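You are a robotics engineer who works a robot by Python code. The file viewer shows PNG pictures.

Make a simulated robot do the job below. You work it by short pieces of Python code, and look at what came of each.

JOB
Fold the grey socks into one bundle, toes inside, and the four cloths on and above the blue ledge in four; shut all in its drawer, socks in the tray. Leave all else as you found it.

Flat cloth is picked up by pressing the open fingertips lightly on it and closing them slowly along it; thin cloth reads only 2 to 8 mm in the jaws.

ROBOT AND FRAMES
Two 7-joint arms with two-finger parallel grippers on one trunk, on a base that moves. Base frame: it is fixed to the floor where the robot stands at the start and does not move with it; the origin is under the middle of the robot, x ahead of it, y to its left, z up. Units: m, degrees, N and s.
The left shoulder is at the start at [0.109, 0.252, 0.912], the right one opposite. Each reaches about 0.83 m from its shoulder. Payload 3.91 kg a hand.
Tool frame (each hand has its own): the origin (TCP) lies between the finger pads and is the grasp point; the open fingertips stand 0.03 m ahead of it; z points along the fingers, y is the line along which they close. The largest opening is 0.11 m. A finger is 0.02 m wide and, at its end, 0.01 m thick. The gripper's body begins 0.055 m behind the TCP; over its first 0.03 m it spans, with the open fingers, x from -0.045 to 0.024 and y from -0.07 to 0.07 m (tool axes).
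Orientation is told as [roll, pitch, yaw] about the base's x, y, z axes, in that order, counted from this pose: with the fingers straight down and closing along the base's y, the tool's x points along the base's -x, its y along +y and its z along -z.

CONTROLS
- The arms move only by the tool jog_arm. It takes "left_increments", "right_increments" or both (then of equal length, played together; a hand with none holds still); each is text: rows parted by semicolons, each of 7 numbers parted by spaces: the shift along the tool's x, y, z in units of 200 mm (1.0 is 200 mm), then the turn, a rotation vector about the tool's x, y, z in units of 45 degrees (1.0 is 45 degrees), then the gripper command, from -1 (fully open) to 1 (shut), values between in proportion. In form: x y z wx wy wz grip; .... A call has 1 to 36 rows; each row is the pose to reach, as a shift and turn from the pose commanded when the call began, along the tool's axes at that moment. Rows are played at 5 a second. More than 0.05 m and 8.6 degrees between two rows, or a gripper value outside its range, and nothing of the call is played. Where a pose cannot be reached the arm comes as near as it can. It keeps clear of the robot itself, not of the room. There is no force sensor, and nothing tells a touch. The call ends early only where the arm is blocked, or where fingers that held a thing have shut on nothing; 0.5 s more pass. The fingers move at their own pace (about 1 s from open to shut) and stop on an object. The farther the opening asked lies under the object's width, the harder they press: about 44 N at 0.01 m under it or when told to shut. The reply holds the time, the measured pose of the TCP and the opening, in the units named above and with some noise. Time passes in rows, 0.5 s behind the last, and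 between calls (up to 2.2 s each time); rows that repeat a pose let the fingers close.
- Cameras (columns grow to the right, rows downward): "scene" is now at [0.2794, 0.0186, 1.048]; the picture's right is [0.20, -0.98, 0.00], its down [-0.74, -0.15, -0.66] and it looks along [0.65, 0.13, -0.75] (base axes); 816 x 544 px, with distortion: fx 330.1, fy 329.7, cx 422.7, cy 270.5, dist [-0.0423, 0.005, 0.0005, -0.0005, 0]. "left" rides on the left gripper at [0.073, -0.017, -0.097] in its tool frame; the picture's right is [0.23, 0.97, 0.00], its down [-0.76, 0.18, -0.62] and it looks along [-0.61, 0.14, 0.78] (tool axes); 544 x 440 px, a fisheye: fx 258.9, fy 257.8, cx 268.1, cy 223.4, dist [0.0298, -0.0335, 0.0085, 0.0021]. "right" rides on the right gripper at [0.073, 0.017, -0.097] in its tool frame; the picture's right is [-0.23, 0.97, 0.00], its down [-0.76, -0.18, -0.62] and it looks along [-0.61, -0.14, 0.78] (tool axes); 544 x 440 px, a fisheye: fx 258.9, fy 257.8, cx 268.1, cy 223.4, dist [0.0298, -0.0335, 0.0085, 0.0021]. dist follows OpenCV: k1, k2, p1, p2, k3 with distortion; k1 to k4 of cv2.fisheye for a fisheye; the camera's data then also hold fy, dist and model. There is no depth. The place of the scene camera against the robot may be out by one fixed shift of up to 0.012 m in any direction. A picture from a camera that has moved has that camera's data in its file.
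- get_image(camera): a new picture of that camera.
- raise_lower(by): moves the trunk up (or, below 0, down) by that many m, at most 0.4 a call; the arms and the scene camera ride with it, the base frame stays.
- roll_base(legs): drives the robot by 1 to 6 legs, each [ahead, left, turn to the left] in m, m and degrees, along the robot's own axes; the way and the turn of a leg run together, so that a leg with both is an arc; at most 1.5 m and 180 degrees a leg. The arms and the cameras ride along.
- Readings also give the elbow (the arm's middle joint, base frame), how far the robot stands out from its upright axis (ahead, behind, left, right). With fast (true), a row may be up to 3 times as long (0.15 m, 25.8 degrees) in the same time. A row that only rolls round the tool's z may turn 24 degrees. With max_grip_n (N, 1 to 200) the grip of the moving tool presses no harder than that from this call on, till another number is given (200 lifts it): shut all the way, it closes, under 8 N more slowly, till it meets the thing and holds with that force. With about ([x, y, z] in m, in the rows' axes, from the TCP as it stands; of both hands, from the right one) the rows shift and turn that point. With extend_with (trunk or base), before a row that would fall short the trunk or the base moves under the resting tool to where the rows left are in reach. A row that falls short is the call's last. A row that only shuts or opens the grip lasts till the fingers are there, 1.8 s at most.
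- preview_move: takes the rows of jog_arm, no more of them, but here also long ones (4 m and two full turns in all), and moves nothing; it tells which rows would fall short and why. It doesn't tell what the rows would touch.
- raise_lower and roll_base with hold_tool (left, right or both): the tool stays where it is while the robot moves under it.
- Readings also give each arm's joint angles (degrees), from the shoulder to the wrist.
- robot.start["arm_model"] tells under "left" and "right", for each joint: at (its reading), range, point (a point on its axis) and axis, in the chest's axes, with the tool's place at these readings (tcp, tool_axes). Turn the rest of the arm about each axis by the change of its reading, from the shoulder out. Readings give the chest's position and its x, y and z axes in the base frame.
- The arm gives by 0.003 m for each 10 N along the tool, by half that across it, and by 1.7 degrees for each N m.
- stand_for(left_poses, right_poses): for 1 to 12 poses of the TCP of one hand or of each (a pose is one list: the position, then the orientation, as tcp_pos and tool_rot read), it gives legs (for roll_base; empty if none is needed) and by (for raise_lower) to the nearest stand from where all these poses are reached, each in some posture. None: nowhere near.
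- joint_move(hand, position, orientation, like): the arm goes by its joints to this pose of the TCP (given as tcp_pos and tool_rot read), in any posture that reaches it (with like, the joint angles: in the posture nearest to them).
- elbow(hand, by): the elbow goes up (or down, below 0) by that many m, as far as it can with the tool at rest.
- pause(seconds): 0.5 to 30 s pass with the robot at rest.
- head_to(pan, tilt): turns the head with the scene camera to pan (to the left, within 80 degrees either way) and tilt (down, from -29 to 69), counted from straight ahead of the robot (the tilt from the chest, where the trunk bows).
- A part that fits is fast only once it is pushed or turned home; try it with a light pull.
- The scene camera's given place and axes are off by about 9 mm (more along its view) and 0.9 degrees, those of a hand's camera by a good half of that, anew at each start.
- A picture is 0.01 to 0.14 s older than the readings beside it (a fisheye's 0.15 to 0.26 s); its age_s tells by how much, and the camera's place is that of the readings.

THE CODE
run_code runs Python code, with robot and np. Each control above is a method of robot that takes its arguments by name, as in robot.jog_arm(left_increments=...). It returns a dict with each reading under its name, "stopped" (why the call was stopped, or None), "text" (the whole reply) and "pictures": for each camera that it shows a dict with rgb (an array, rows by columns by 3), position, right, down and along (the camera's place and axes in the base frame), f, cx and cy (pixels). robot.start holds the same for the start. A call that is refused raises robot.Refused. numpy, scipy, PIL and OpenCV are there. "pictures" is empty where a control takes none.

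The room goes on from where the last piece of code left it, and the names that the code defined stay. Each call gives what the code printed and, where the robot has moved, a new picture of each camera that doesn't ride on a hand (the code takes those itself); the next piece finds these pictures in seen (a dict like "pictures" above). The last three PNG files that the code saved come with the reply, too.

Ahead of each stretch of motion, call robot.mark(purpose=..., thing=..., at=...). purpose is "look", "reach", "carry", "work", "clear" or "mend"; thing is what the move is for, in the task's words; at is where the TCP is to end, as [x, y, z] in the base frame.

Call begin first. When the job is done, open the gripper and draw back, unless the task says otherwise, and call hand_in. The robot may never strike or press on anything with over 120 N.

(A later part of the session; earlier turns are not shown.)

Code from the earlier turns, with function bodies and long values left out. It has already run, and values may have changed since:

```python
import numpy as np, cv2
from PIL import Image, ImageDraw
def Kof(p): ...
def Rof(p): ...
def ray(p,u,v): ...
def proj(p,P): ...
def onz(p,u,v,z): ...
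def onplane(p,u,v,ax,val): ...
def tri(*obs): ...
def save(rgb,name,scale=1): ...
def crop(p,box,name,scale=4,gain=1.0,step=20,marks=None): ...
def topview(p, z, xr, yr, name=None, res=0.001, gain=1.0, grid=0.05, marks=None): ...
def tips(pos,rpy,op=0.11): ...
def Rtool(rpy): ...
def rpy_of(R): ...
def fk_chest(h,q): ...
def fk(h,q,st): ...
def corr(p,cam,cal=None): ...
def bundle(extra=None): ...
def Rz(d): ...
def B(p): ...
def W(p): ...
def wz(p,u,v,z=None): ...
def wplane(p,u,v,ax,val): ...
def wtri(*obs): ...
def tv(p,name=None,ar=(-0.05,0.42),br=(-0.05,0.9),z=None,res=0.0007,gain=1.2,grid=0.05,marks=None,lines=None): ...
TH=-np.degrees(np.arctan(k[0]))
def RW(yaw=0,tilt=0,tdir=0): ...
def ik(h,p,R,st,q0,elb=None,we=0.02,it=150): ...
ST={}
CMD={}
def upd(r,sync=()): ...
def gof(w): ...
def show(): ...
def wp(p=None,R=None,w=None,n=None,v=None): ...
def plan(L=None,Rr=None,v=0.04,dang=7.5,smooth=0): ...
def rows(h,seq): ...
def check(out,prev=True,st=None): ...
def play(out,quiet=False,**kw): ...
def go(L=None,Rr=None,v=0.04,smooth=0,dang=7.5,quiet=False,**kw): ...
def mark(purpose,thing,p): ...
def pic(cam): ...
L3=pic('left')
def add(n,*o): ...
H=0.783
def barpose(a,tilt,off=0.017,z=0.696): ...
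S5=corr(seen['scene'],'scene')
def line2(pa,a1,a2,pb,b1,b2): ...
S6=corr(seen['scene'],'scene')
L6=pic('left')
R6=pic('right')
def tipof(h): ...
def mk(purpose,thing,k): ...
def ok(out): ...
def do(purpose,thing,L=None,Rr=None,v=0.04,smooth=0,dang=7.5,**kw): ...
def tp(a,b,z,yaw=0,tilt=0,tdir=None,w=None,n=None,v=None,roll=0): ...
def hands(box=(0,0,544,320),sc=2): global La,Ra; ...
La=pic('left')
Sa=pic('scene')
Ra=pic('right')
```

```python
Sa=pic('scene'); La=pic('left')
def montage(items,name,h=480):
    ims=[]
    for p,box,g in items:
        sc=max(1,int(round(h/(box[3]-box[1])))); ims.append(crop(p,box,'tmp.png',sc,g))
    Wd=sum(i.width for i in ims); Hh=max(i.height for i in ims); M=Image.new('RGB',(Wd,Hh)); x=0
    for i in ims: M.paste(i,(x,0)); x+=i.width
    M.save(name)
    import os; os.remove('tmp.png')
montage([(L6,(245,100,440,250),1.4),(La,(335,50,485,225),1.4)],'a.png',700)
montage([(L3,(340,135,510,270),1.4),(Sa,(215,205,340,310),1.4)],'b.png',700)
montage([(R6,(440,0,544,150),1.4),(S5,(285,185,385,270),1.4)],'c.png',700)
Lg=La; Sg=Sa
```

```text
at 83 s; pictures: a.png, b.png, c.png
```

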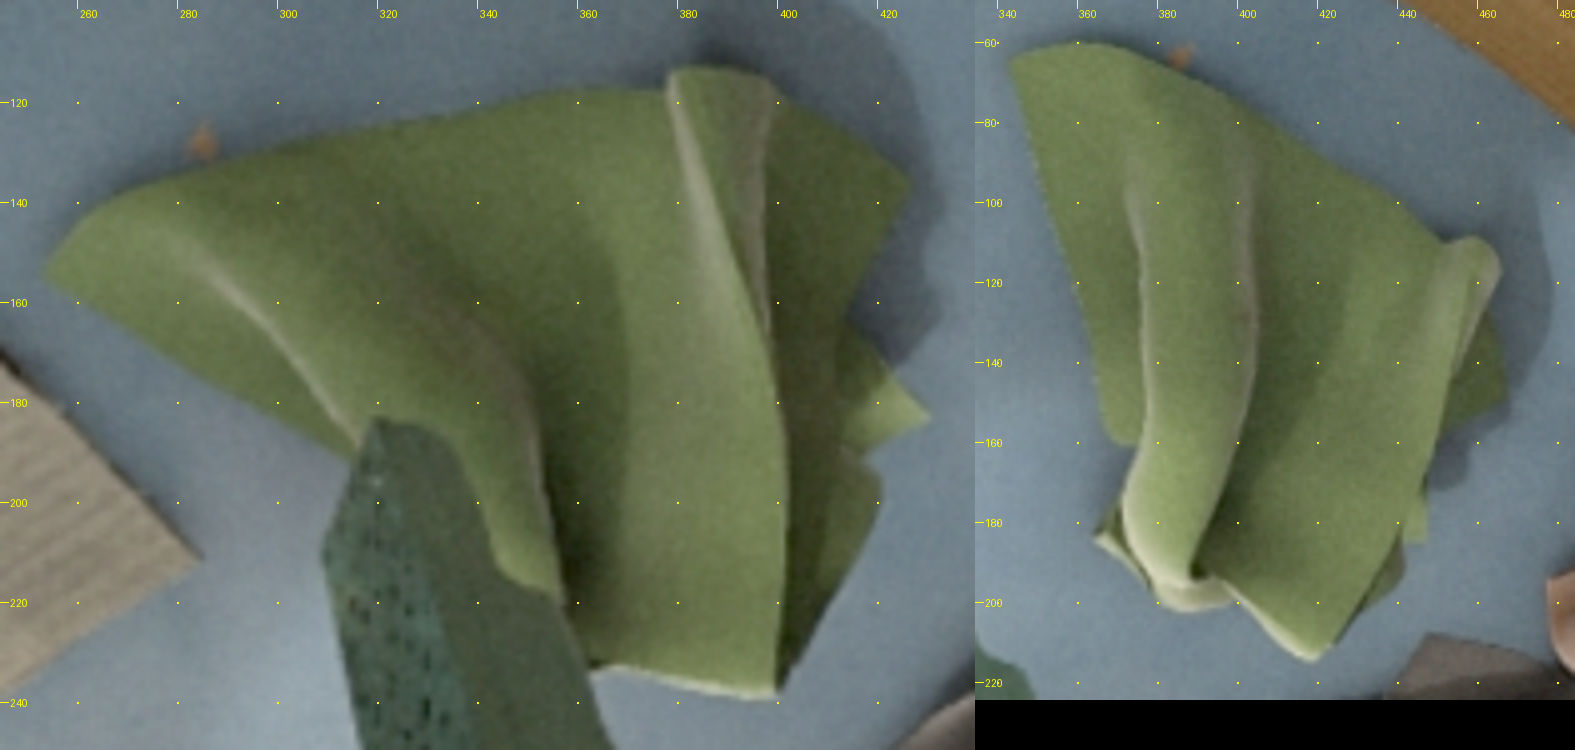

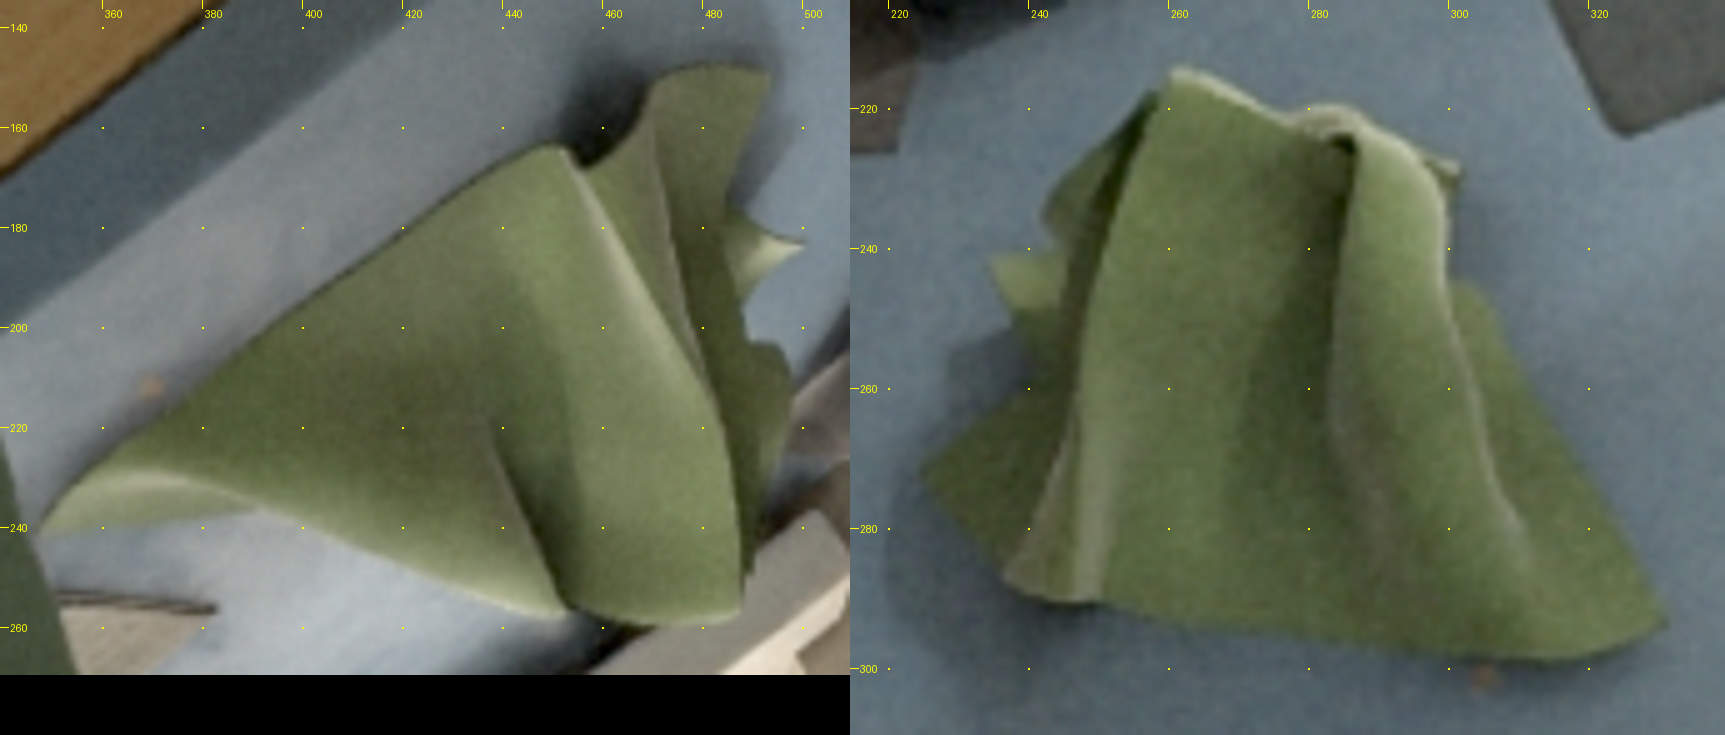

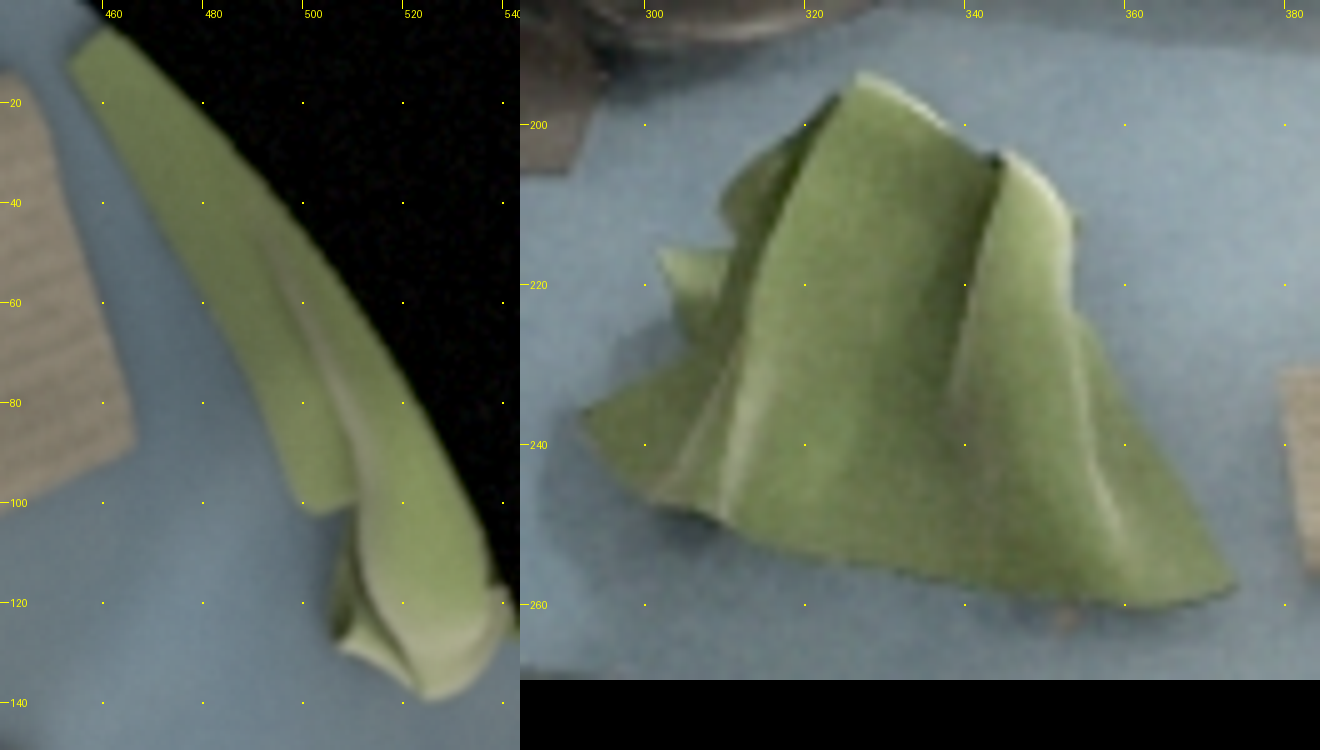

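```python
c1=wtri((L6,253.5,153.5),(Lg,343,65.5),(Sg,331.5,293.5),(S5,374,257.5)); print('C1',c1)
c2=wtri((L6,426.5,136),(Lg,467.5,149),(Sg,224.5,271.5),(S5,292,235.5),(L3,493,149)); print('C2',c2)
c3=wtri((L6,430.5,183),(Lg,447,184.5),(Sg,234.5,241),(S5,302,215.5),(L3,500.5,183.5)); print('C3',c3)
w1=wtri((L6,380,113.5),(Lg,459,109),(Sg,248,290),(L3,450,163.5)); print('wave',w1)
c4=wtri((Lg,364.5,184.5),(Sg,301.5,228.5),(R6,506,127.5)); print('far right',c4)
print('edge pts',[wz(Sg,u,v) for u,v in[(316,298.5),(290,296.5),(265,293.5)]])
print('right edge',wtri((Lg,368,159.5),(Sg,304,246),(R6,501,102)))
print('top',wtri((Lg,418,214),(Sg,261,214.5),(L6,399,239)))
```

```text
C1 (array([0.0609, 0.4147, 0.7813]), array([0.0021, 0.0022, 0.001 , 0.0012]))
C2 (array([0.0873, 0.6025, 0.7842]), array([0.0019, 0.0017, 0.0013, 0.0019, 0.0014]))
C3 (array([0.1412, 0.6007, 0.7968]), array([0.0014, 0.0007, 0.001 , 0.001 , 0.0009]))
wave (array([0.049 , 0.5453, 0.7901]), array([0.0007, 0.0037, 0.0018, 0.0045]))
far right (array([0.1861, 0.4971, 0.7893]), array([0.0002, 0.0013, 0.0015]))
edge pts [array([0.0481, 0.4358, 0.783 ]), array([0.0485, 0.4782, 0.783 ]), array([0.0507, 0.5203, 0.783 ])]
right edge (array([0.1547, 0.487 , 0.7821]), array([0.0001, 0.0036, 0.0037]))
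top (array([0.1572, 0.5356, 0.8513]), array([0.0007, 0.001 , 0.0011]))
at 83 s; pictures: none, as the robot has not moved
```

```python
def unit(v): v=np.array(v,float); return v/np.linalg.norm(v)
def corner_grasp(C,e1,e2,side=0.013,lap=0.003,w=0.03):
    e1=unit(e1); e2=unit(e2)
    c=np.array(C[:2])+side*e1+(lap+w/2)*e2
    return c,np.degrees(np.arctan2(e2[1],e2[0]))-90
gR,yR=corner_grasp((0.060,0.414),(-0.55,0.83),(0.81,0.58)); gL,yL=corner_grasp((0.087,0.6025),(-0.62,-0.78),(0.81,-0.58),w=0.028)
print(gR,yR,gL,yL)
L=[tp(0.11,0.45,0.135,-40,5,0),tp(0.10,0.56,0.12,-100,0,w=0.028),tp(gL[0]-0.004,gL[1]+0.004,0.04,yL,0)]
Rr=[tp(-0.09,0.215,0.04,-85,0,w=0.08),tp(0.02,0.33,0.07,-65,0,w=0.04),tp(gR[0]-0.004,gR[1]-0.004,0.04,yR,0,w=0.03)]
out=plan(L,Rr,smooth=1); print(ok(out))
```

```text
[0.0675 0.4353] -54.39546601956689 [0.0927 0.5824] -125.6045339804331
left 19 rows; model: worst 0.0 elbow b max 0.775 z min 1.11 end elbow [-0.146  0.775  1.11 ] q [123, 62, -106, 106, 88, -78, -81]
right 19 rows; model: worst 0.0105 elbow b max 0.138 z min 1.1 end elbow [-0.028  0.138  1.1  ] q [120, -21, -104, 56, -82, 78, -48]
right hand would fall short: row 19 (row 19: the arm would meet the robot's body; short by 0.019 m and 2.0 degrees; no clear posture reaches the last pose from here; it does with the base 0.141 m ahead and 0.141 to the left; with extend_with the robot looks for a place from which the rows are in reach)
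False
at 83 s; pictures: scene
```

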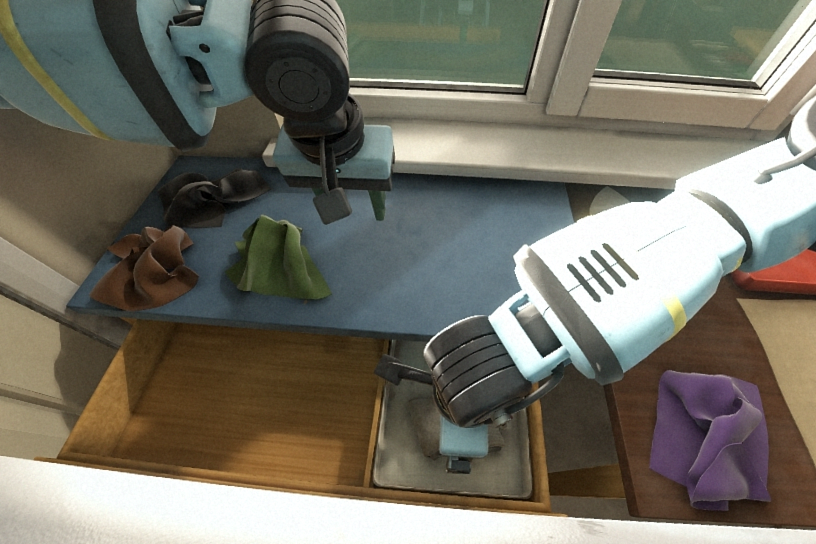

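```python
src8=r'''
def lean(a,b,z,yaw,ln,**k):
    """fingers leaned by ln about their closing line, toward the tool's +x (camera side) for ln>0"""
    return tp(a,b,z,yaw,-ln,**k)
def jpath(h,q1,n=12):
    q0=np.array(ST[h+'_joint angles']); T=[];E=[]
    for s in np.linspace(0,1,n):
        t,Rt,pts,_=fk(h,q0+(np.array(q1)-q0)*s,ST); T.append(W(t+0.03*Rt[:,2])); E.append(W(pts[3]))
    T=np.array(T);E=np.array(E); print('tip path',T[::2].round(3).tolist()); print('elbow path',E[::2].round(3).tolist())
def jmove(h,k,q,purpose,thing):
    mk(purpose,thing,k)
    r=robot.joint_move(hand=h,position=[float(x) for x in k['p']],orientation=[float(x) for x in rpy_of(k['R'])],like=[float(x) for x in q]); upd(r,sync=(h,))
    if not r['stopped'] and np.linalg.norm(CMD[h][0]-k['p'])<0.003: CMD[h]=(k['p'].copy(),k['R'].copy())
    show(); return r
'''
open('mot2.py','a').write(src8); exec(src8)
kL=lean(gL[0],gL[1],0.10,yL,12)
for elb in([-0.05,0.62,1.4],[-0.05,0.7,1.35],[-0.05,0.75,1.3]):
    q,e,ea,el,wr=ik('left',kL['p'],kL['R'],ST,ST['left_joint angles'],B(elb)); print(q.round(),e,el,wr)
    k2=lean(gL[0],gL[1],0.0,yL,12); print('   down',ik('left',k2['p'],k2['R'],ST,q)[::3])
for yw,ln in[(-60,20),(-70,20),(-70,25),(-75,28)]:
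    Rr=[tp(-0.09,0.215,0.04,-85,0,w=0.08),lean(0.02,0.33,0.07,yw,ln,w=0.04),lean(gR[0],gR[1],0.04,yw,ln,w=0.03),lean(gR[0],gR[1],0.0,yw,ln)]
    print(yw,ln,ok(plan(None,Rr,smooth=1)))
```

```text
[ 160.   48. -145.  114.   94.  -64.  -71.] 3.5855198255619327e-06 [-0.1354  0.7308  1.242 ] [0.0661 0.5451 1.0999]
   down (array([ 145.3345,   46.1013, -145.    ,  111.1515,   82.3227,  -55.7721,
        -63.2808]), array([-0.0996,  0.7229,  1.1901]))
[ 160.   48. -145.  114.   94.  -64.  -71.] 1.8920771282452185e-06 [-0.1354  0.7308  1.242 ] [0.0661 0.5451 1.0999]
   down (array([ 145.3345,   46.1013, -145.    ,  111.1515,   82.3227,  -55.7721,
        -63.2808]), array([-0.0996,  0.7229,  1.1901]))
[ 160.   48. -145.  114.   94.  -64.  -71.] 7.037350076308372e-07 [-0.1354  0.7308  1.242 ] [0.0661 0.5451 1.0999]
   down (array([ 145.3345,   46.1013, -145.    ,  111.1515,   82.3227,  -55.7721,
        -63.2808]), array([-0.0996,  0.7229,  1.1901]))
right 12 rows; model: worst 0.0 elbow b max 0.093 z min 1.06 end elbow [-0.013  0.093  1.06 ] q [112, -13, -102, 59, -74, 64, -53]
right hand would fall short: row 8, 9, 10, 11, 12 (row 8: the arm would meet the other arm; short by 0.015 m and 3.0 degrees; no clear posture reaches the last pose from here; it does with the base 0.0 m ahead and 0.1 to the left and the trunk moved by -0.3; it does with the tool turned by [18.0, -22.0, -10.0] degrees about the base axes; with extend_with the robot looks for a place from which the rows are in reach)
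-60 20 False
right 11 rows; model: worst 0.0 elbow b max 0.083 z min 1.064 end elbow [-0.01   0.083  1.064] q [113, -11, -103, 64, -77, 60, -39]
right hand would fall short: row 8, 9, 10, 11 (row 8: the arm would meet the other arm; short by 0.041 m and 0.0 degrees; no clear posture reaches the last pose from here; it does with the base 0.071 m ahead and 0.071 to the left; it does with the tool turned by [28.0, -7.0, -7.0] degrees about the base axes; with extend_with the robot looks for a place from which the rows are in reach)
-70 20 False
right 11 rows; model: worst 0.0 elbow b max 0.067 z min 1.055 end elbow [-0.007  0.067  1.055] q [112, -8, -102, 66, -76, 57, -41]
right hand would fall short: row 8, 9, 10, 11 (row 8: the arm would meet the other arm; short by 0.029 m and 0.0 degrees; the last pose is in reach with the trunk moved by 0.1 m; with extend_with the robot looks for a place from which the rows are in reach)
-70 25 False
right 11 rows; model: worst 0.0 elbow b max 0.052 z min 1.052 end elbow [-0.004  0.052  1.052] q [111, -5, -102, 70, -78, 53, -35]
right hand would fall short: row 8, 9, 10, 11 (row 8: the arm would meet the other arm; short by 0.017 m and 0.0 degrees; the last pose is in reach with the trunk moved by 0.1 m; with extend_with the robot looks for a place from which the rows are in reach)
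-75 28 False
at 83 s; pictures: scene
```

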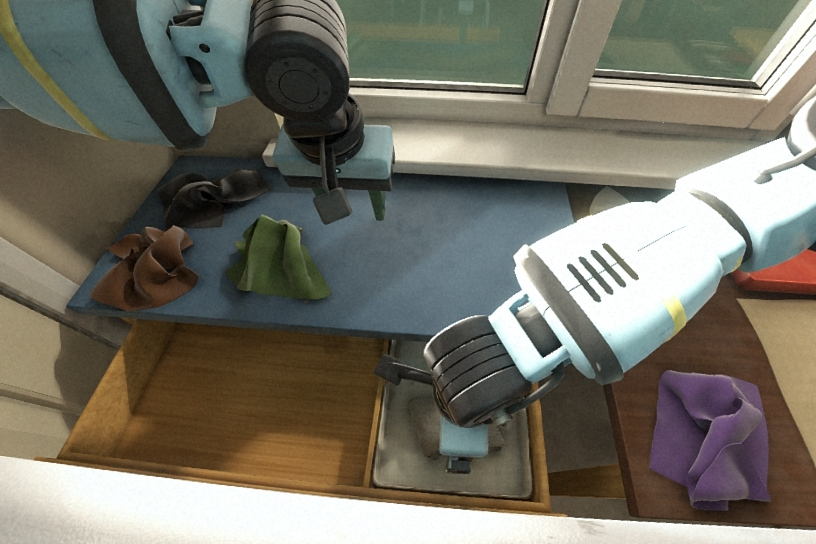

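```python
kL=lean(gL[0],gL[1],0.085,yL,14)
q,e,ea,el,wr=ik('left',kL['p'],kL['R'],ST,ST['left_joint angles'],B([-0.05,0.62,1.4])); print(q.round(),el)
q[2]=-141; q=ik('left',kL['p'],kL['R'],ST,q)[0]; print(q.round())
jpath('left',q)
```

```text
[ 158.   47. -145.  115.   90.  -63.  -67.] [-0.1284  0.7284  1.2359]
[ 157.   48. -143.  115.   89.  -65.  -67.]
tip path [[0.11, 0.36, 0.915], [0.115, 0.4, 0.905], [0.117, 0.442, 0.896], [0.115, 0.484, 0.889], [0.109, 0.525, 0.881], [0.099, 0.564, 0.874]]
elbow path [[-0.038, 0.648, 1.166], [-0.051, 0.664, 1.183], [-0.066, 0.679, 1.197], [-0.082, 0.695, 1.21], [-0.1, 0.71, 1.22], [-0.119, 0.725, 1.228]]
at 83 s; pictures: none, as the robot has not moved
```

```python
kL=lean(gL[0],gL[1],0.095,yL,14); q=ik('left',kL['p'],kL['R'],ST,q)[0]
jmove('left',kL,q,'reach','the green cloth')
yR2,lnR=-66,22
L=[lean(gL[0],gL[1],0.08,yL,14,w=0.04),lean(gL[0]-0.002,gL[1]+0.002,0.06,yL,14,w=0.028),lean(gL[0]-0.003,gL[1]+0.003,0.03,yL,14)]
Rr=[tp(-0.09,0.215,0.04,-85,0,w=0.08),lean(0.02,0.33,0.07,yR2,lnR,w=0.04),lean(gR[0]-0.003,gR[1]-0.003,0.035,yR2,lnR,w=0.03)]
print(ok(plan(L+[lean(*gL,-0.003,yL,14)],Rr+[lean(*gR,0.0,yR2,lnR)],smooth=1)))
```

```text
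left tcp [0.0888 0.5764 0.9092] err [ 0.0003 -0.0001  0.0002] z-axis [ 0.14  0.2  -0.97] open 0.0498 elbow [-0.134  0.741  1.221] q [156, 51, -139, 115, 89, -69, -68]
right tcp [-0.1002  0.2116  0.7734] err [-0.0002 -0.0004  0.0004] z-axis [ 0.  0. -1.] open 0.1076 elbow [ 0.005 -0.039  1.109] q [123, 10, -122, 125, -106, 63, 29]
t 87.4 chest [-0.346  0.243  1.115] stopped None
left 11 rows; model: worst 0.0 elbow b max 0.74 z min 1.179 end elbow [-0.1    0.727  1.179] q [143, 47, -142, 112, 78, -59, -61]
right 11 rows; model: worst 0.0 elbow b max 0.08 z min 1.059 end elbow [-0.01   0.08   1.059] q [112, -10, -102, 63, -76, 61, -46]
True
at 87 s; pictures: scene
```

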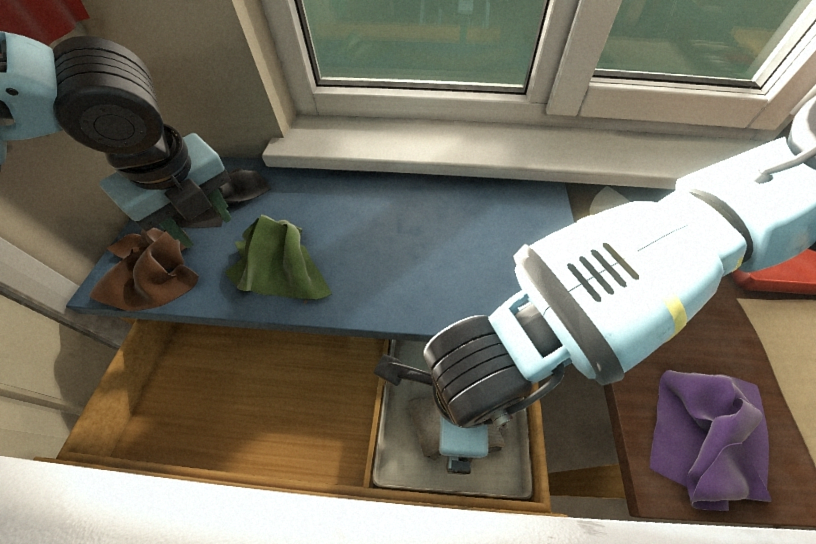

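```python
Lh=pic('left')
do('reach','two corners of the green cloth',L,Rr,smooth=1)
def foot(k,w):
    P=[]
    for s in(-1,1):
        for x in(-.01,.01):
            for y in(w/2,w/2+.01):
                P.append(k['p']+k['R']@np.array([x,s*y,.03]))
    P=np.array(P); P[:,2]=H; return P
La=pic('left'); Ra=pic('right')
crop(La,(140,60,400,280),'a.png',4,1.3,marks=foot(lean(*gL,0,yL,14),0.028)); crop(Ra,(140,60,400,280),'b.png',4,1.3,marks=foot(lean(*gR,0,yR2,lnR),0.03))
crop(Lh,(0,0,544,320),'c.png',2,1.3,step=40)
```

```text
left 10 rows; model: worst 0.0 elbow b max 0.74 z min 1.194 end elbow [-0.115  0.736  1.194] q [148, 50, -141, 114, 81, -62, -63]
right 10 rows; model: worst 0.0 elbow b max 0.071 z min 1.08 end elbow [-0.005  0.071  1.08 ] q [116, -9, -100, 67, -74, 63, -43]
left tcp [0.0862 0.5794 0.8442] err [ 0.0007 -0.0001  0.0002] z-axis [ 0.14  0.2  -0.97] open 0.0281 elbow [-0.127  0.758  1.146] q [135, 56, -124, 114, 76, -73, -66]
right tcp [0.0686 0.4218 0.8494] err [-0.0004 -0.0003  0.0006] z-axis [-0.16  0.34 -0.93] open 0.0723 elbow [-0.005  0.072  1.079] q [115, -9, -100, 66, -74, 63, -43]
t 89.9 chest [-0.346  0.243  1.116] stopped None
tips {'left': array([0.0905, 0.5853, 0.0302]), 'right': array([0.0638, 0.4321, 0.0356])}
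at 90 s; pictures: scene, a.png, b.png, c.png
```

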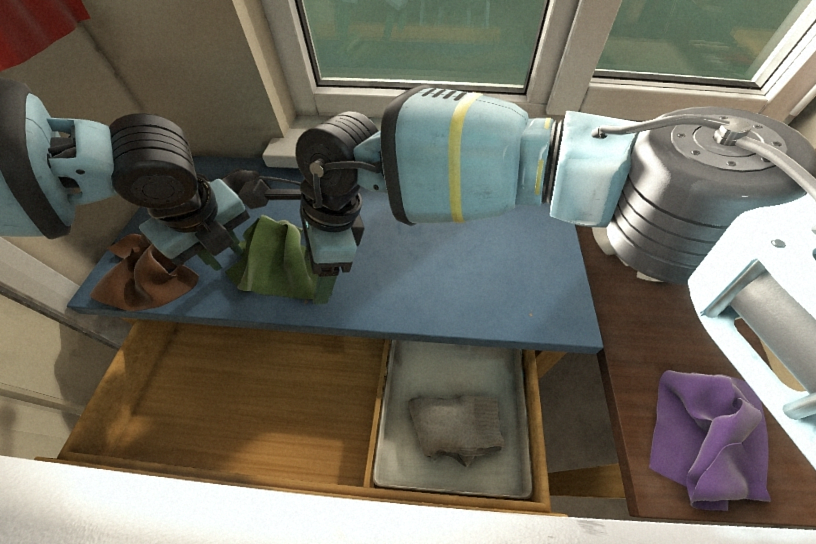

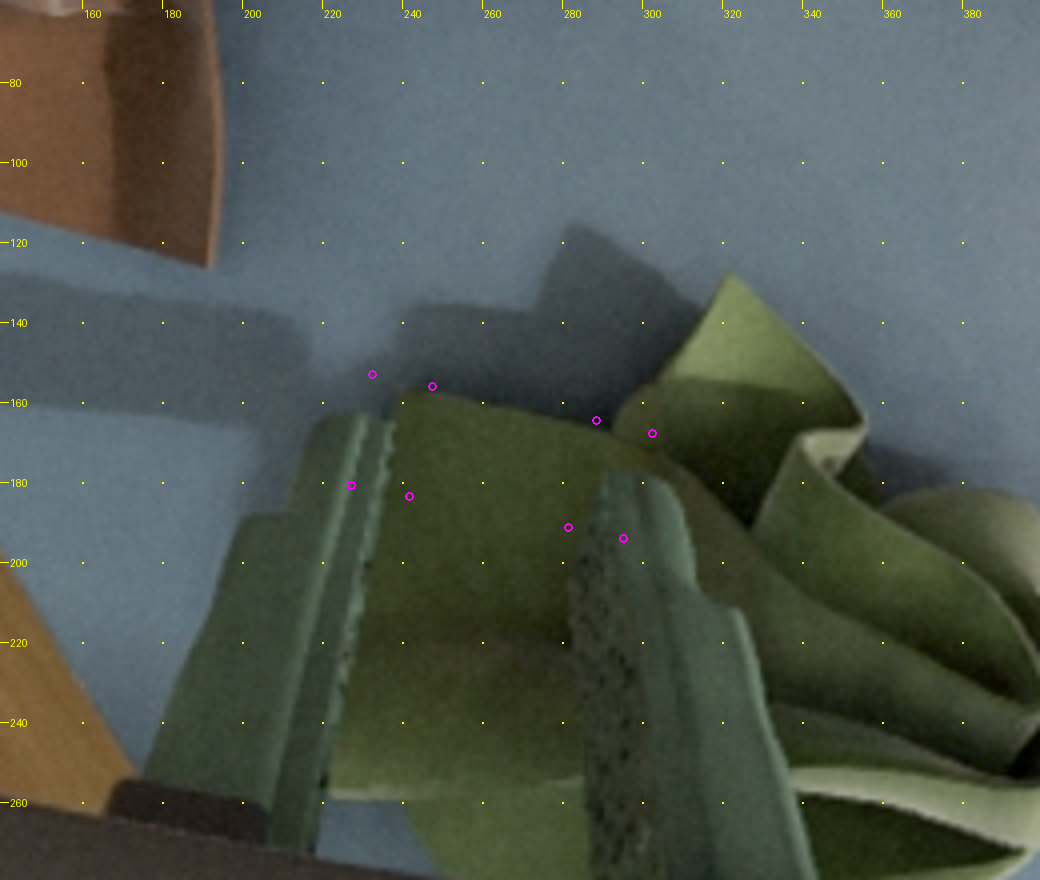

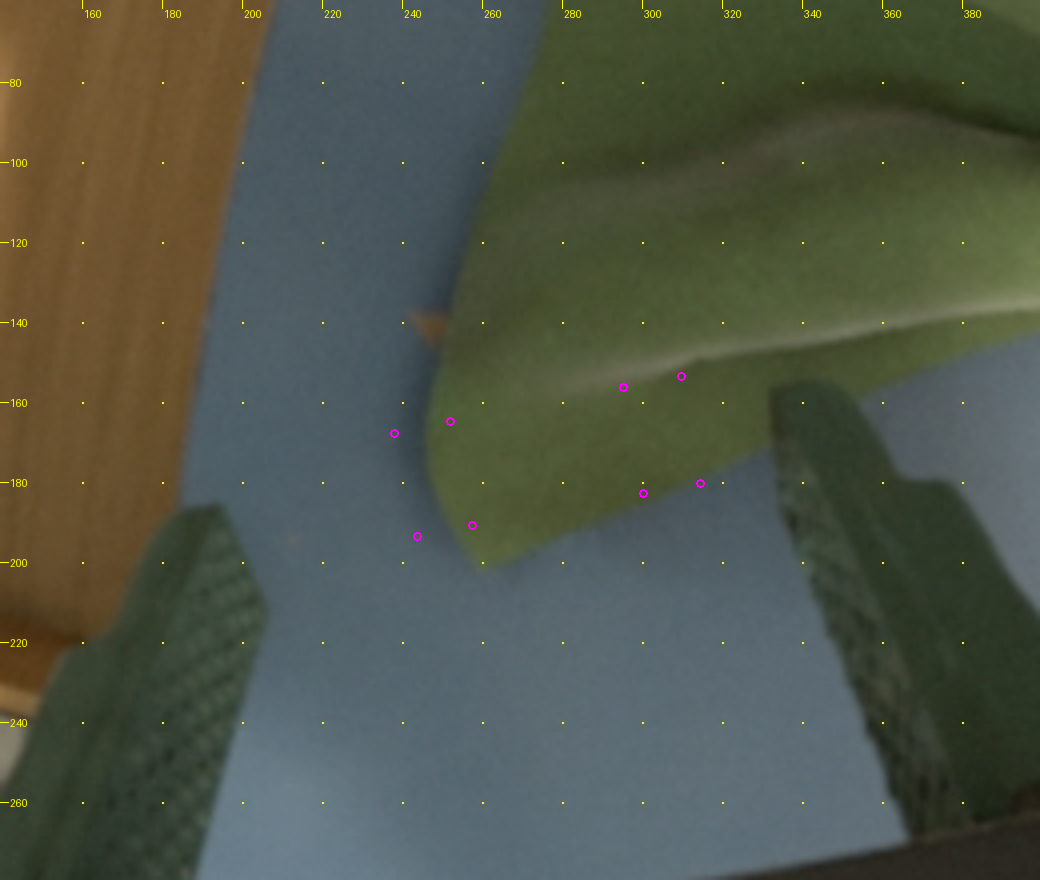

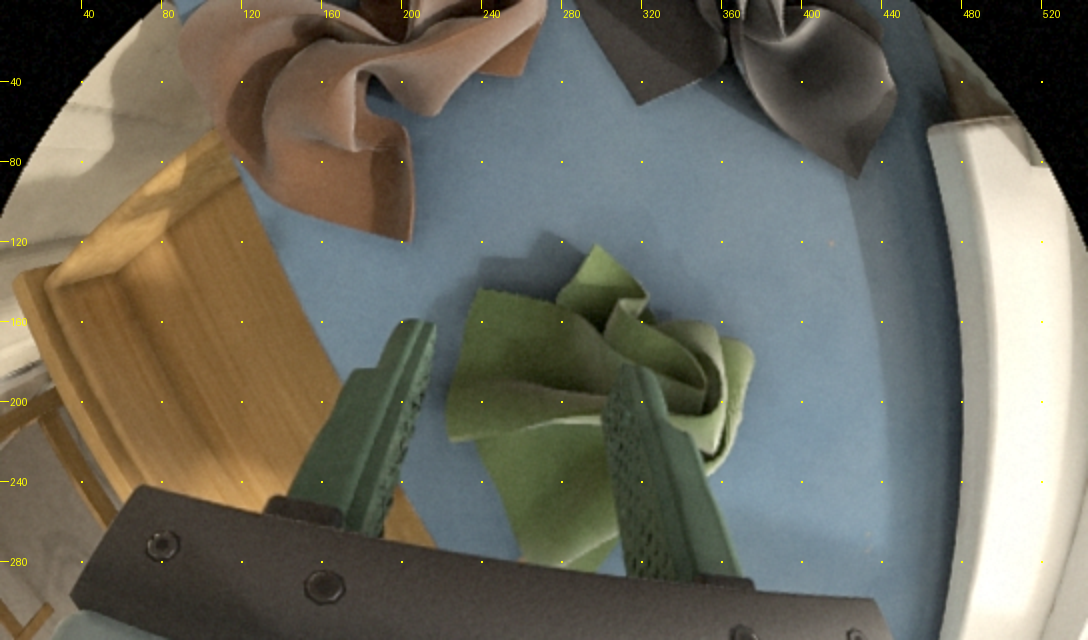

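```python
gR=gR+0.007*np.array([-0.41,0.91])+0.001*np.array([0.91,0.41]); lnL=19
do('reach','two corners of the green cloth',[lean(*gL,0.012,yL,lnL,n=3),lean(*gL,-0.003,yL,lnL,v=0.006)],[lean(*gR,0.018,yR2,lnR,w=0.03,n=3),lean(*gR,0.001,yR2,lnR,v=0.006)],max_grip_n=200)
hands((140,60,400,280),4)
```

```text
left 6 rows; model: worst 0.0 elbow b max 0.755 z min 1.134 end elbow [-0.109  0.745  1.134] q [131, 53, -126, 114, 67, -72, -58]
right 6 rows; model: worst 0.0 elbow b max 0.087 z min 1.058 end elbow [-0.012  0.087  1.058] q [112, -12, -102, 61, -76, 61, -46]
left tcp [0.0877 0.5748 0.8124] err [0.0007 0.0003 0.0014] z-axis [ 0.19  0.26 -0.94] open 0.0281 elbow [-0.114  0.75   1.125] q [129, 54, -123, 114, 66, -74, -59]
right tcp [0.07   0.4315 0.8179] err [-0.0001 -0.0003  0.0031] z-axis [-0.15  0.35 -0.93] open 0.0304 elbow [-0.011  0.086  1.059] q [112, -11, -102, 62, -76, 61, -45]
t 93.8 chest [-0.347  0.243  1.115] stopped None
tips {'left': array([ 0.0935,  0.5827, -0.0016]), 'right': array([0.0655, 0.4419, 0.0041])}
at 94 s; pictures: scene, a.png, b.png
```

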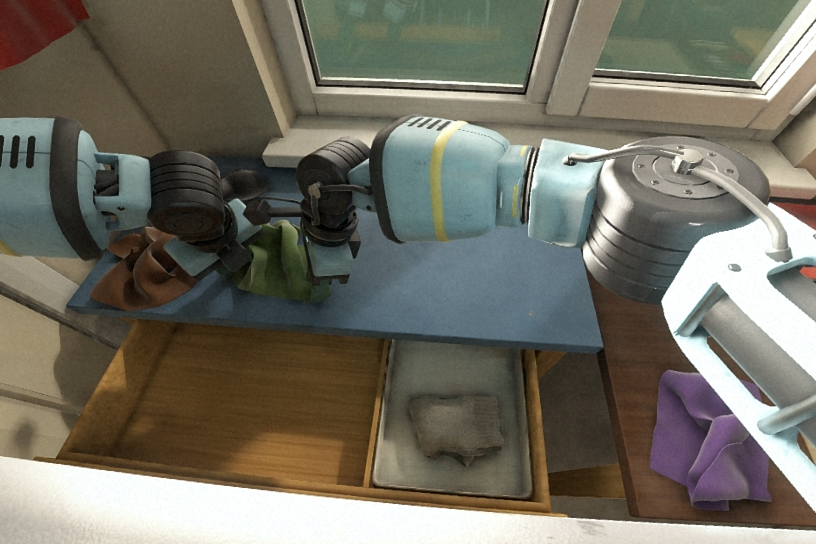

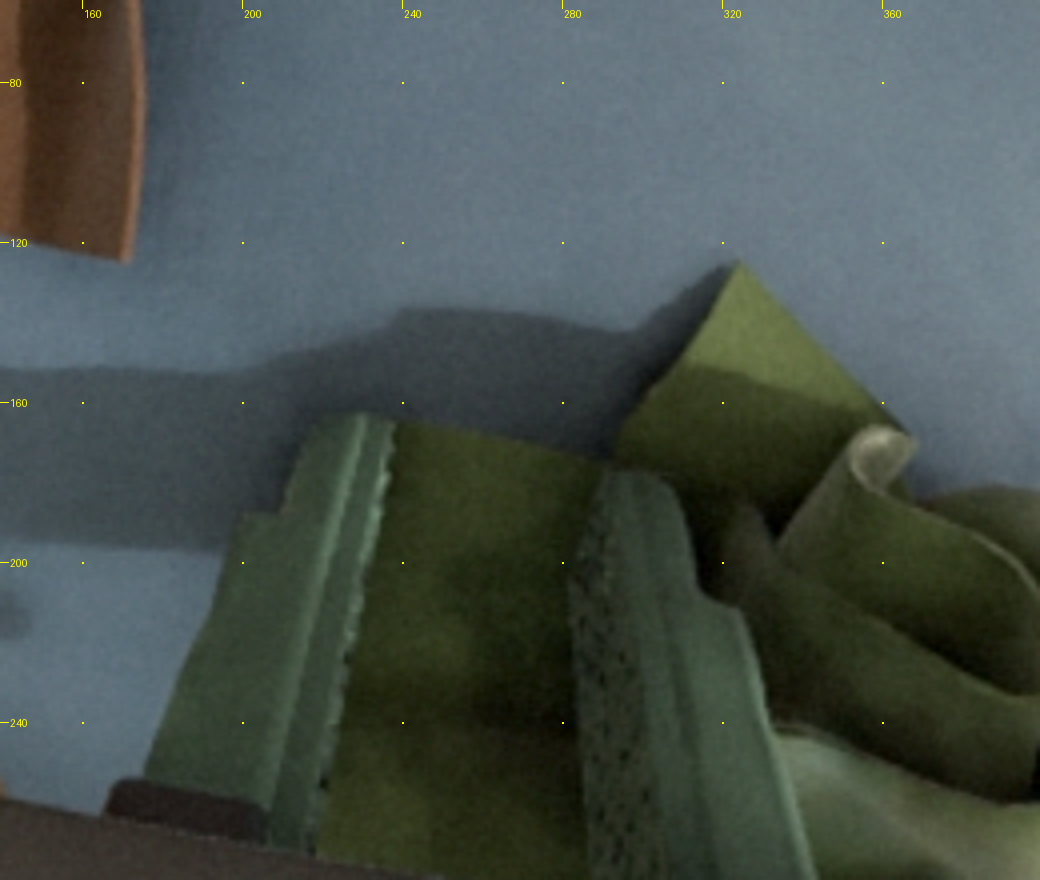

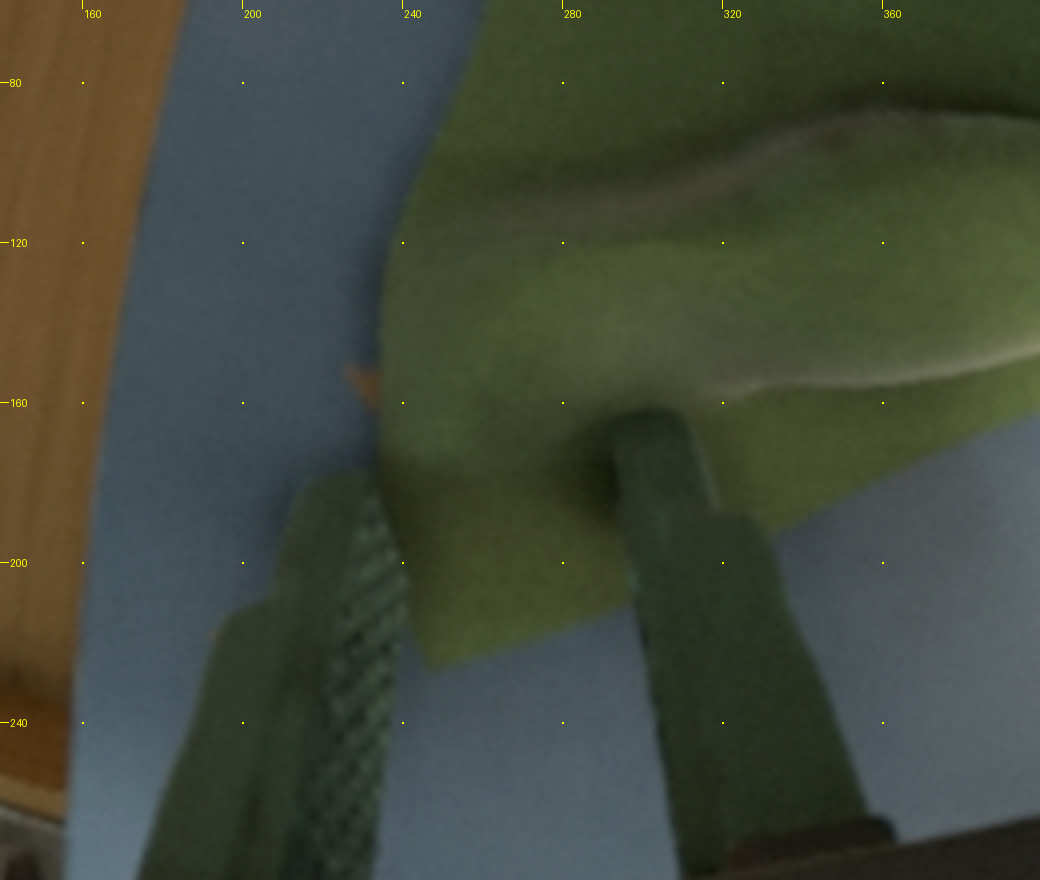

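```python
do('reach','two corners of the green cloth',[lean(*gL,-0.0033,yL,lnL,w=0.0,n=4)],[lean(*gR,0.002,yR2,lnR,w=0.0,n=4)])
hands((140,60,400,280),4)
```

```text
left 4 rows; model: worst 0.0 elbow b max 0.749 z min 1.124 end elbow [-0.113  0.749  1.124] q [129, 54, -123, 114, 66, -74, -59]
right 4 rows; model: worst 0.0 elbow b max 0.087 z min 1.058 end elbow [-0.012  0.087  1.058] q [112, -12, -102, 62, -76, 61, -46]
left tcp [0.0872 0.5739 0.8123] err [ 0.0001 -0.0006  0.0016] z-axis [ 0.2   0.26 -0.94] open 0.0 elbow [-0.113  0.75   1.124] q [129, 54, -123, 115, 66, -74, -59]
right tcp [0.0696 0.4319 0.8179] err [-0.0005  0.      0.0021] z-axis [-0.16  0.35 -0.92] open 0.0 elbow [-0.011  0.086  1.059] q [112, -11, -101, 62, -76, 61, -46]
t 105.2 chest [-0.347  0.243  1.114] stopped None
tips {'left': array([ 0.093 ,  0.5819, -0.0017]), 'right': array([0.0649, 0.4423, 0.0041])}
at 105 s; pictures: scene, a.png, b.png
```

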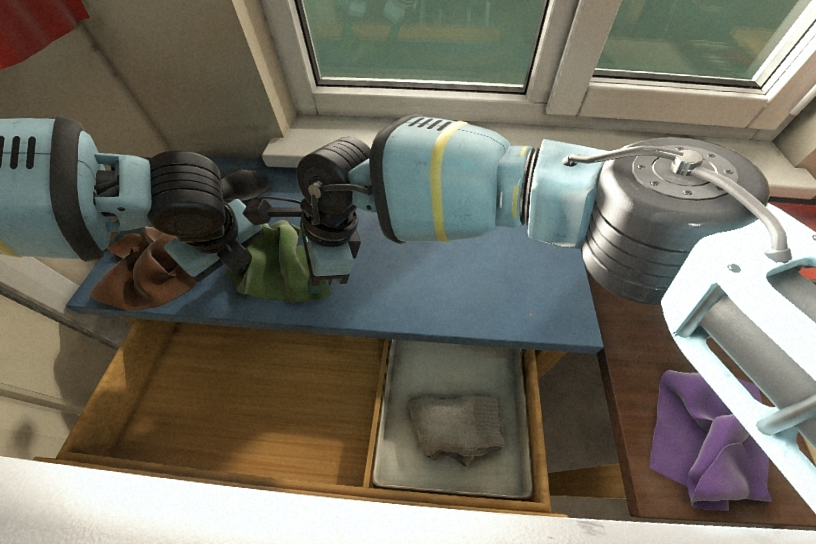

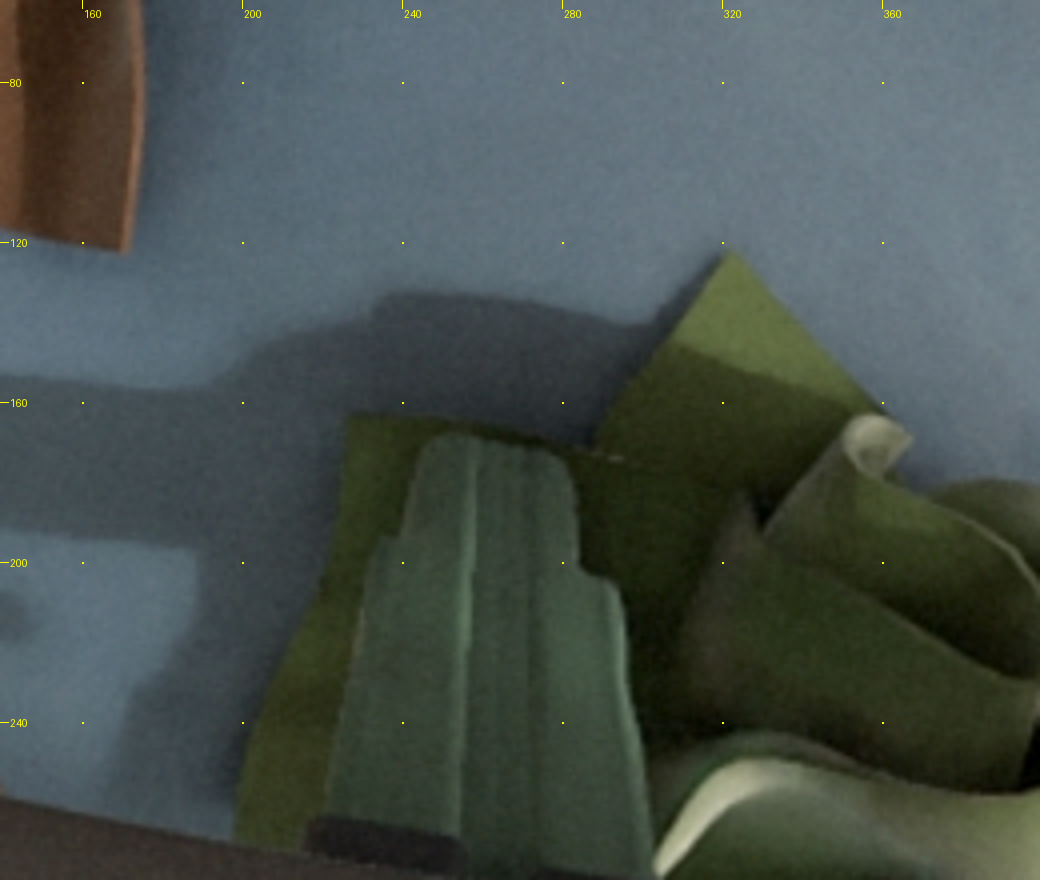

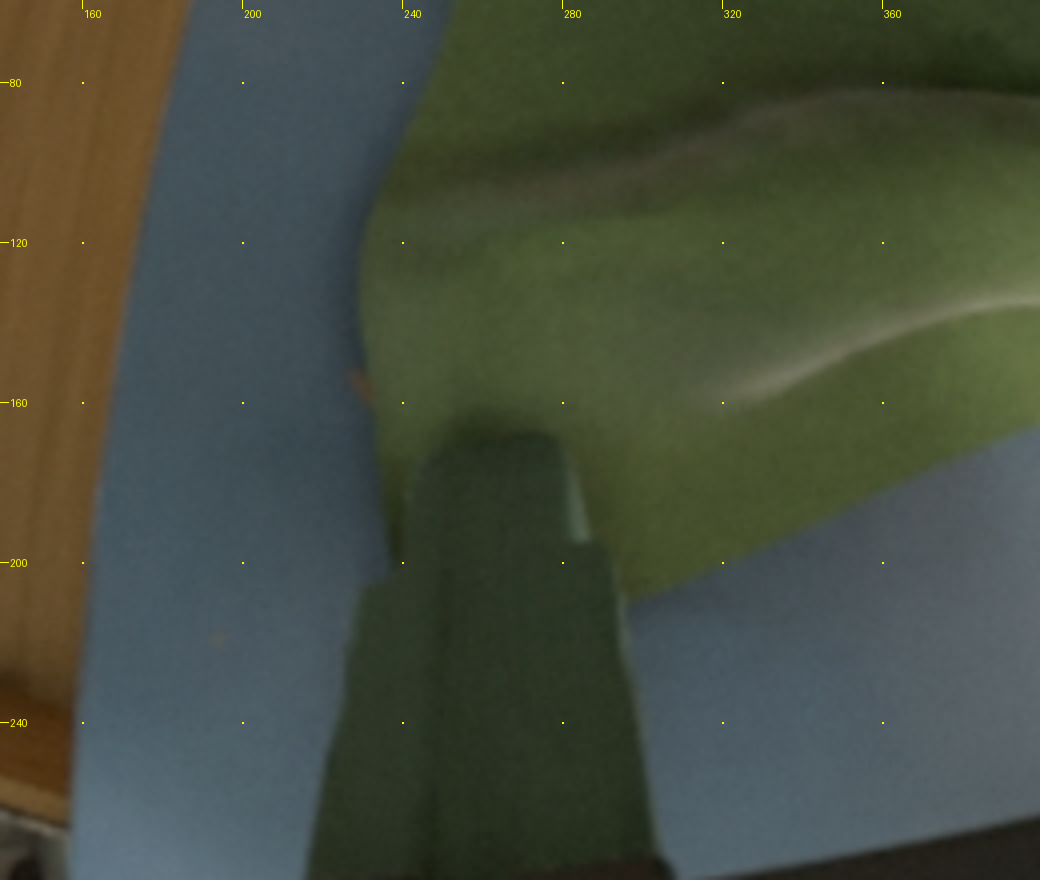

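```python
src9=r'''
def stand(a,b,hd):
    x,y,h0=ST['robot x, y, heading']; Rr_=Rz(TH+hd-h0); st=dict(ST)
    st['chest position']=B([a,b,0])+Rr_@(np.array(ST['chest position'])-[x,y,0]); st['chest axes']=np.array(ST['chest axes'])@Rr_.T
    return st
def ikp(h,k,st=None,j3=-116):
    st=st or ST; q=np.array([120,25,j3,100,75,-70,0.]) if h=='left' else np.array([120,25,j3,100,-90,70,0.])
    q[6]=ST[h+'_joint angles'][6]
    for _ in range(8):
        q[2]=j3; q,e,ea,el,wr=ik(h,k['p'],k['R'],st,q,it=25)
    return q.round().astype(int).tolist(),round(e,3),el.round(3)
'''
open('mot2.py','a').write(src9); exec(src9)
for s in[(-0.40,0.24,0),(-0.40,0.24,15),(-0.38,0.20,15),(-0.38,0.19,12),(-0.38,0.20,20)]:
    st=stand(*s); print(s)
    for n,h,k in[('C1','right',tp(0.065,0.44,0,-60)),('C2','left',tp(0.093,0.582,0,-126)),('brown','left',tp(0.06,0.67,0,0)),('dark','left',tp(0.19,0.665,0,-30)),
                 ('farL','left',tp(0.24,0.41,0.05,-90,25,0)),('farR','right',tp(0.24,0.19,0.05,-90,25,0)),('nearL','left',tp(0.05,0.41,0.0,-90,40,0)),('nearR','right',tp(0.05,0.19,0.0,-90,40,0)),
                 ('drawL','left',tp(-0.1,0.66,-0.12,0)),('drawL2','left',tp(-0.1,0.45,-0.12,0))]:
        print('   ',n,*ikp(h,k,st))
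```

```text
(-0.4, 0.24, 0)
    C1 [112, -21, -102, 49, -89, 79, -45] 0.043 [-0.034  0.136  1.061]
    C2 [126, 59, -116, 104, 88, -69, -81] 0.0 [-0.131  0.763  1.113]
    brown [126, 72, -116, 105, 87, -71, 33] 0.0 [-0.199  0.802  1.107]
    dark [123, 50, -116, 71, 100, -69, -11] 0.0 [-0.093  0.731  1.107]
    farL [129, 31, -116, 92, 73, -58, -20] 0.0 [-0.03   0.639  1.14 ]
    farR [128, 12, -116, 82, -104, 59, -14] 0.0 [-0.003 -0.057  1.142]
    nearL [111, 43, -116, 136, 22, -83, 17] 0.0 [-0.072  0.701  1.052]
    nearR [114, 17, -116, 125, -147, 89, 29] 0.0 [-0.009 -0.086  1.063]
    drawL [100, 85, -116, 123, 60, -54, 48] 0.0 [-0.279  0.823  1.074]
    drawL2 [98, 50, -116, 131, 50, -70, 92] 0.0 [-0.115  0.732  1.008]
(-0.4, 0.24, 15)
    C1 [124, -5, -115, 73, -78, 67, -30] 0.0 [0.034 0.155 1.118]
    C2 [125, 33, -116, 87, 96, -67, -89] 0.0 [-0.152  0.73   1.119]
    brown [125, 45, -116, 89, 94, -68, 28] 0.0 [-0.206  0.778  1.116]
    dark [119, 19, -116, 43, 109, -72, -24] 0.0 [-0.107  0.668  1.088]
    farL [127, 6, -116, 71, 84, -53, -34] 0.0 [-0.078  0.596  1.133]
    farR [129, 36, -116, 100, -112, 65, -3] 0.0 [ 0.048 -0.082  1.14 ]
    nearL [115, 25, -116, 124, 28, -74, 12] 0.0 [-0.126  0.694  1.066]
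    nearR [110, 34, -117, 137, -152, 98, 35] 0.0 [ 0.048 -0.069  1.045]
    drawL [106, 62, -116, 113, 67, -59, 44] 0.0 [-0.303  0.82   1.051]
    drawL2 [103, 32, -116, 120, 59, -69, 82] 0.0 [-0.165  0.724  1.009]
(-0.38, 0.2, 15)
    C1 [123, -12, -115, 66, -76, 68, -30] 0.0 [0.034 0.153 1.111]
    C2 [125, 39, -116, 90, 95, -68, -92] 0.0 [-0.16   0.717  1.118]
    brown [125, 51, -116, 90, 94, -68, 23] 0.0 [-0.215  0.756  1.114]
    dark [119, 25, -116, 47, 108, -71, -26] 0.0 [-0.105  0.657  1.092]
    farL [128, 14, -116, 79, 81, -53, -32] 0.0 [-0.073  0.598  1.138]
    farR [129, 31, -116, 100, -112, 67, 2] 0.0 [ 0.076 -0.089  1.144]
    nearL [113, 34, -116, 129, 25, -73, 9] 0.0 [-0.139  0.694  1.061]
    nearR [111, 24, -117, 134, -147, 101, 42] 0.0 [ 0.079 -0.05   1.046]
    drawL [106, 69, -116, 113, 68, -57, 37] 0.0 [-0.319  0.79   1.058]
    drawL2 [102, 41, -116, 124, 56, -69, 78] 0.0 [-0.182  0.719  1.011]
(-0.38, 0.19, 12)
    C1 [121, -19, -115, 58, -74, 69, -35] 0.0 [0.011 0.153 1.103]
    C2 [125, 45, -116, 93, 93, -68, -92] 0.0 [-0.16   0.718  1.117]
    brown [125, 57, -116, 92, 93, -69, 23] 0.0 [-0.216  0.753  1.113]
    dark [120, 32, -116, 52, 107, -71, -25] 0.0 [-0.104  0.664  1.096]
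    farL [128, 20, -116, 84, 78, -53, -31] 0.0 [-0.067  0.604  1.14 ]
    farR [129, 24, -116, 96, -110, 65, 1] 0.0 [ 0.067 -0.086  1.146]
    nearL [113, 40, -116, 132, 23, -74, 9] 0.0 [-0.138  0.696  1.059]
    nearR [113, 19, -117, 130, -145, 99, 41] 0.0 [ 0.069 -0.054  1.053]
    drawL [105, 74, -116, 114, 68, -56, 36] 0.0 [-0.319  0.782  1.063]
    drawL2 [101, 46, -116, 126, 54, -68, 78] 0.0 [-0.181  0.718  1.014]
(-0.38, 0.2, 20)
    C1 [124, -5, -115, 74, -78, 67, -25] 0.0 [0.06  0.153 1.118]
    C2 [124, 31, -116, 84, 97, -67, -95] 0.0 [-0.167  0.702  1.118]
    brown [124, 42, -116, 84, 96, -68, 21] 0.0 [-0.218  0.743  1.115]
    dark [117, 13, -116, 31, 112, -74, -33] 0.0 [-0.106  0.619  1.076]
    farL [127, 6, -116, 71, 85, -52, -38] 0.0 [-0.089  0.581  1.134]
    farR [130, 38, -116, 106, -114, 69, 5] 0.0 [ 0.091 -0.094  1.141]
    nearL [114, 28, -116, 125, 27, -70, 7] 0.0 [-0.157  0.689  1.065]
    nearR [110, 29, -117, 138, -148, 105, 44] 0.0 [ 0.096 -0.039  1.039]
    drawL [107, 61, -116, 109, 70, -58, 35] 0.0 [-0.325  0.785  1.053]
    drawL2 [103, 35, -116, 120, 59, -68, 75] 0.0 [-0.199  0.713  1.012]
at 105 s; pictures: none, as the robot has not moved
```

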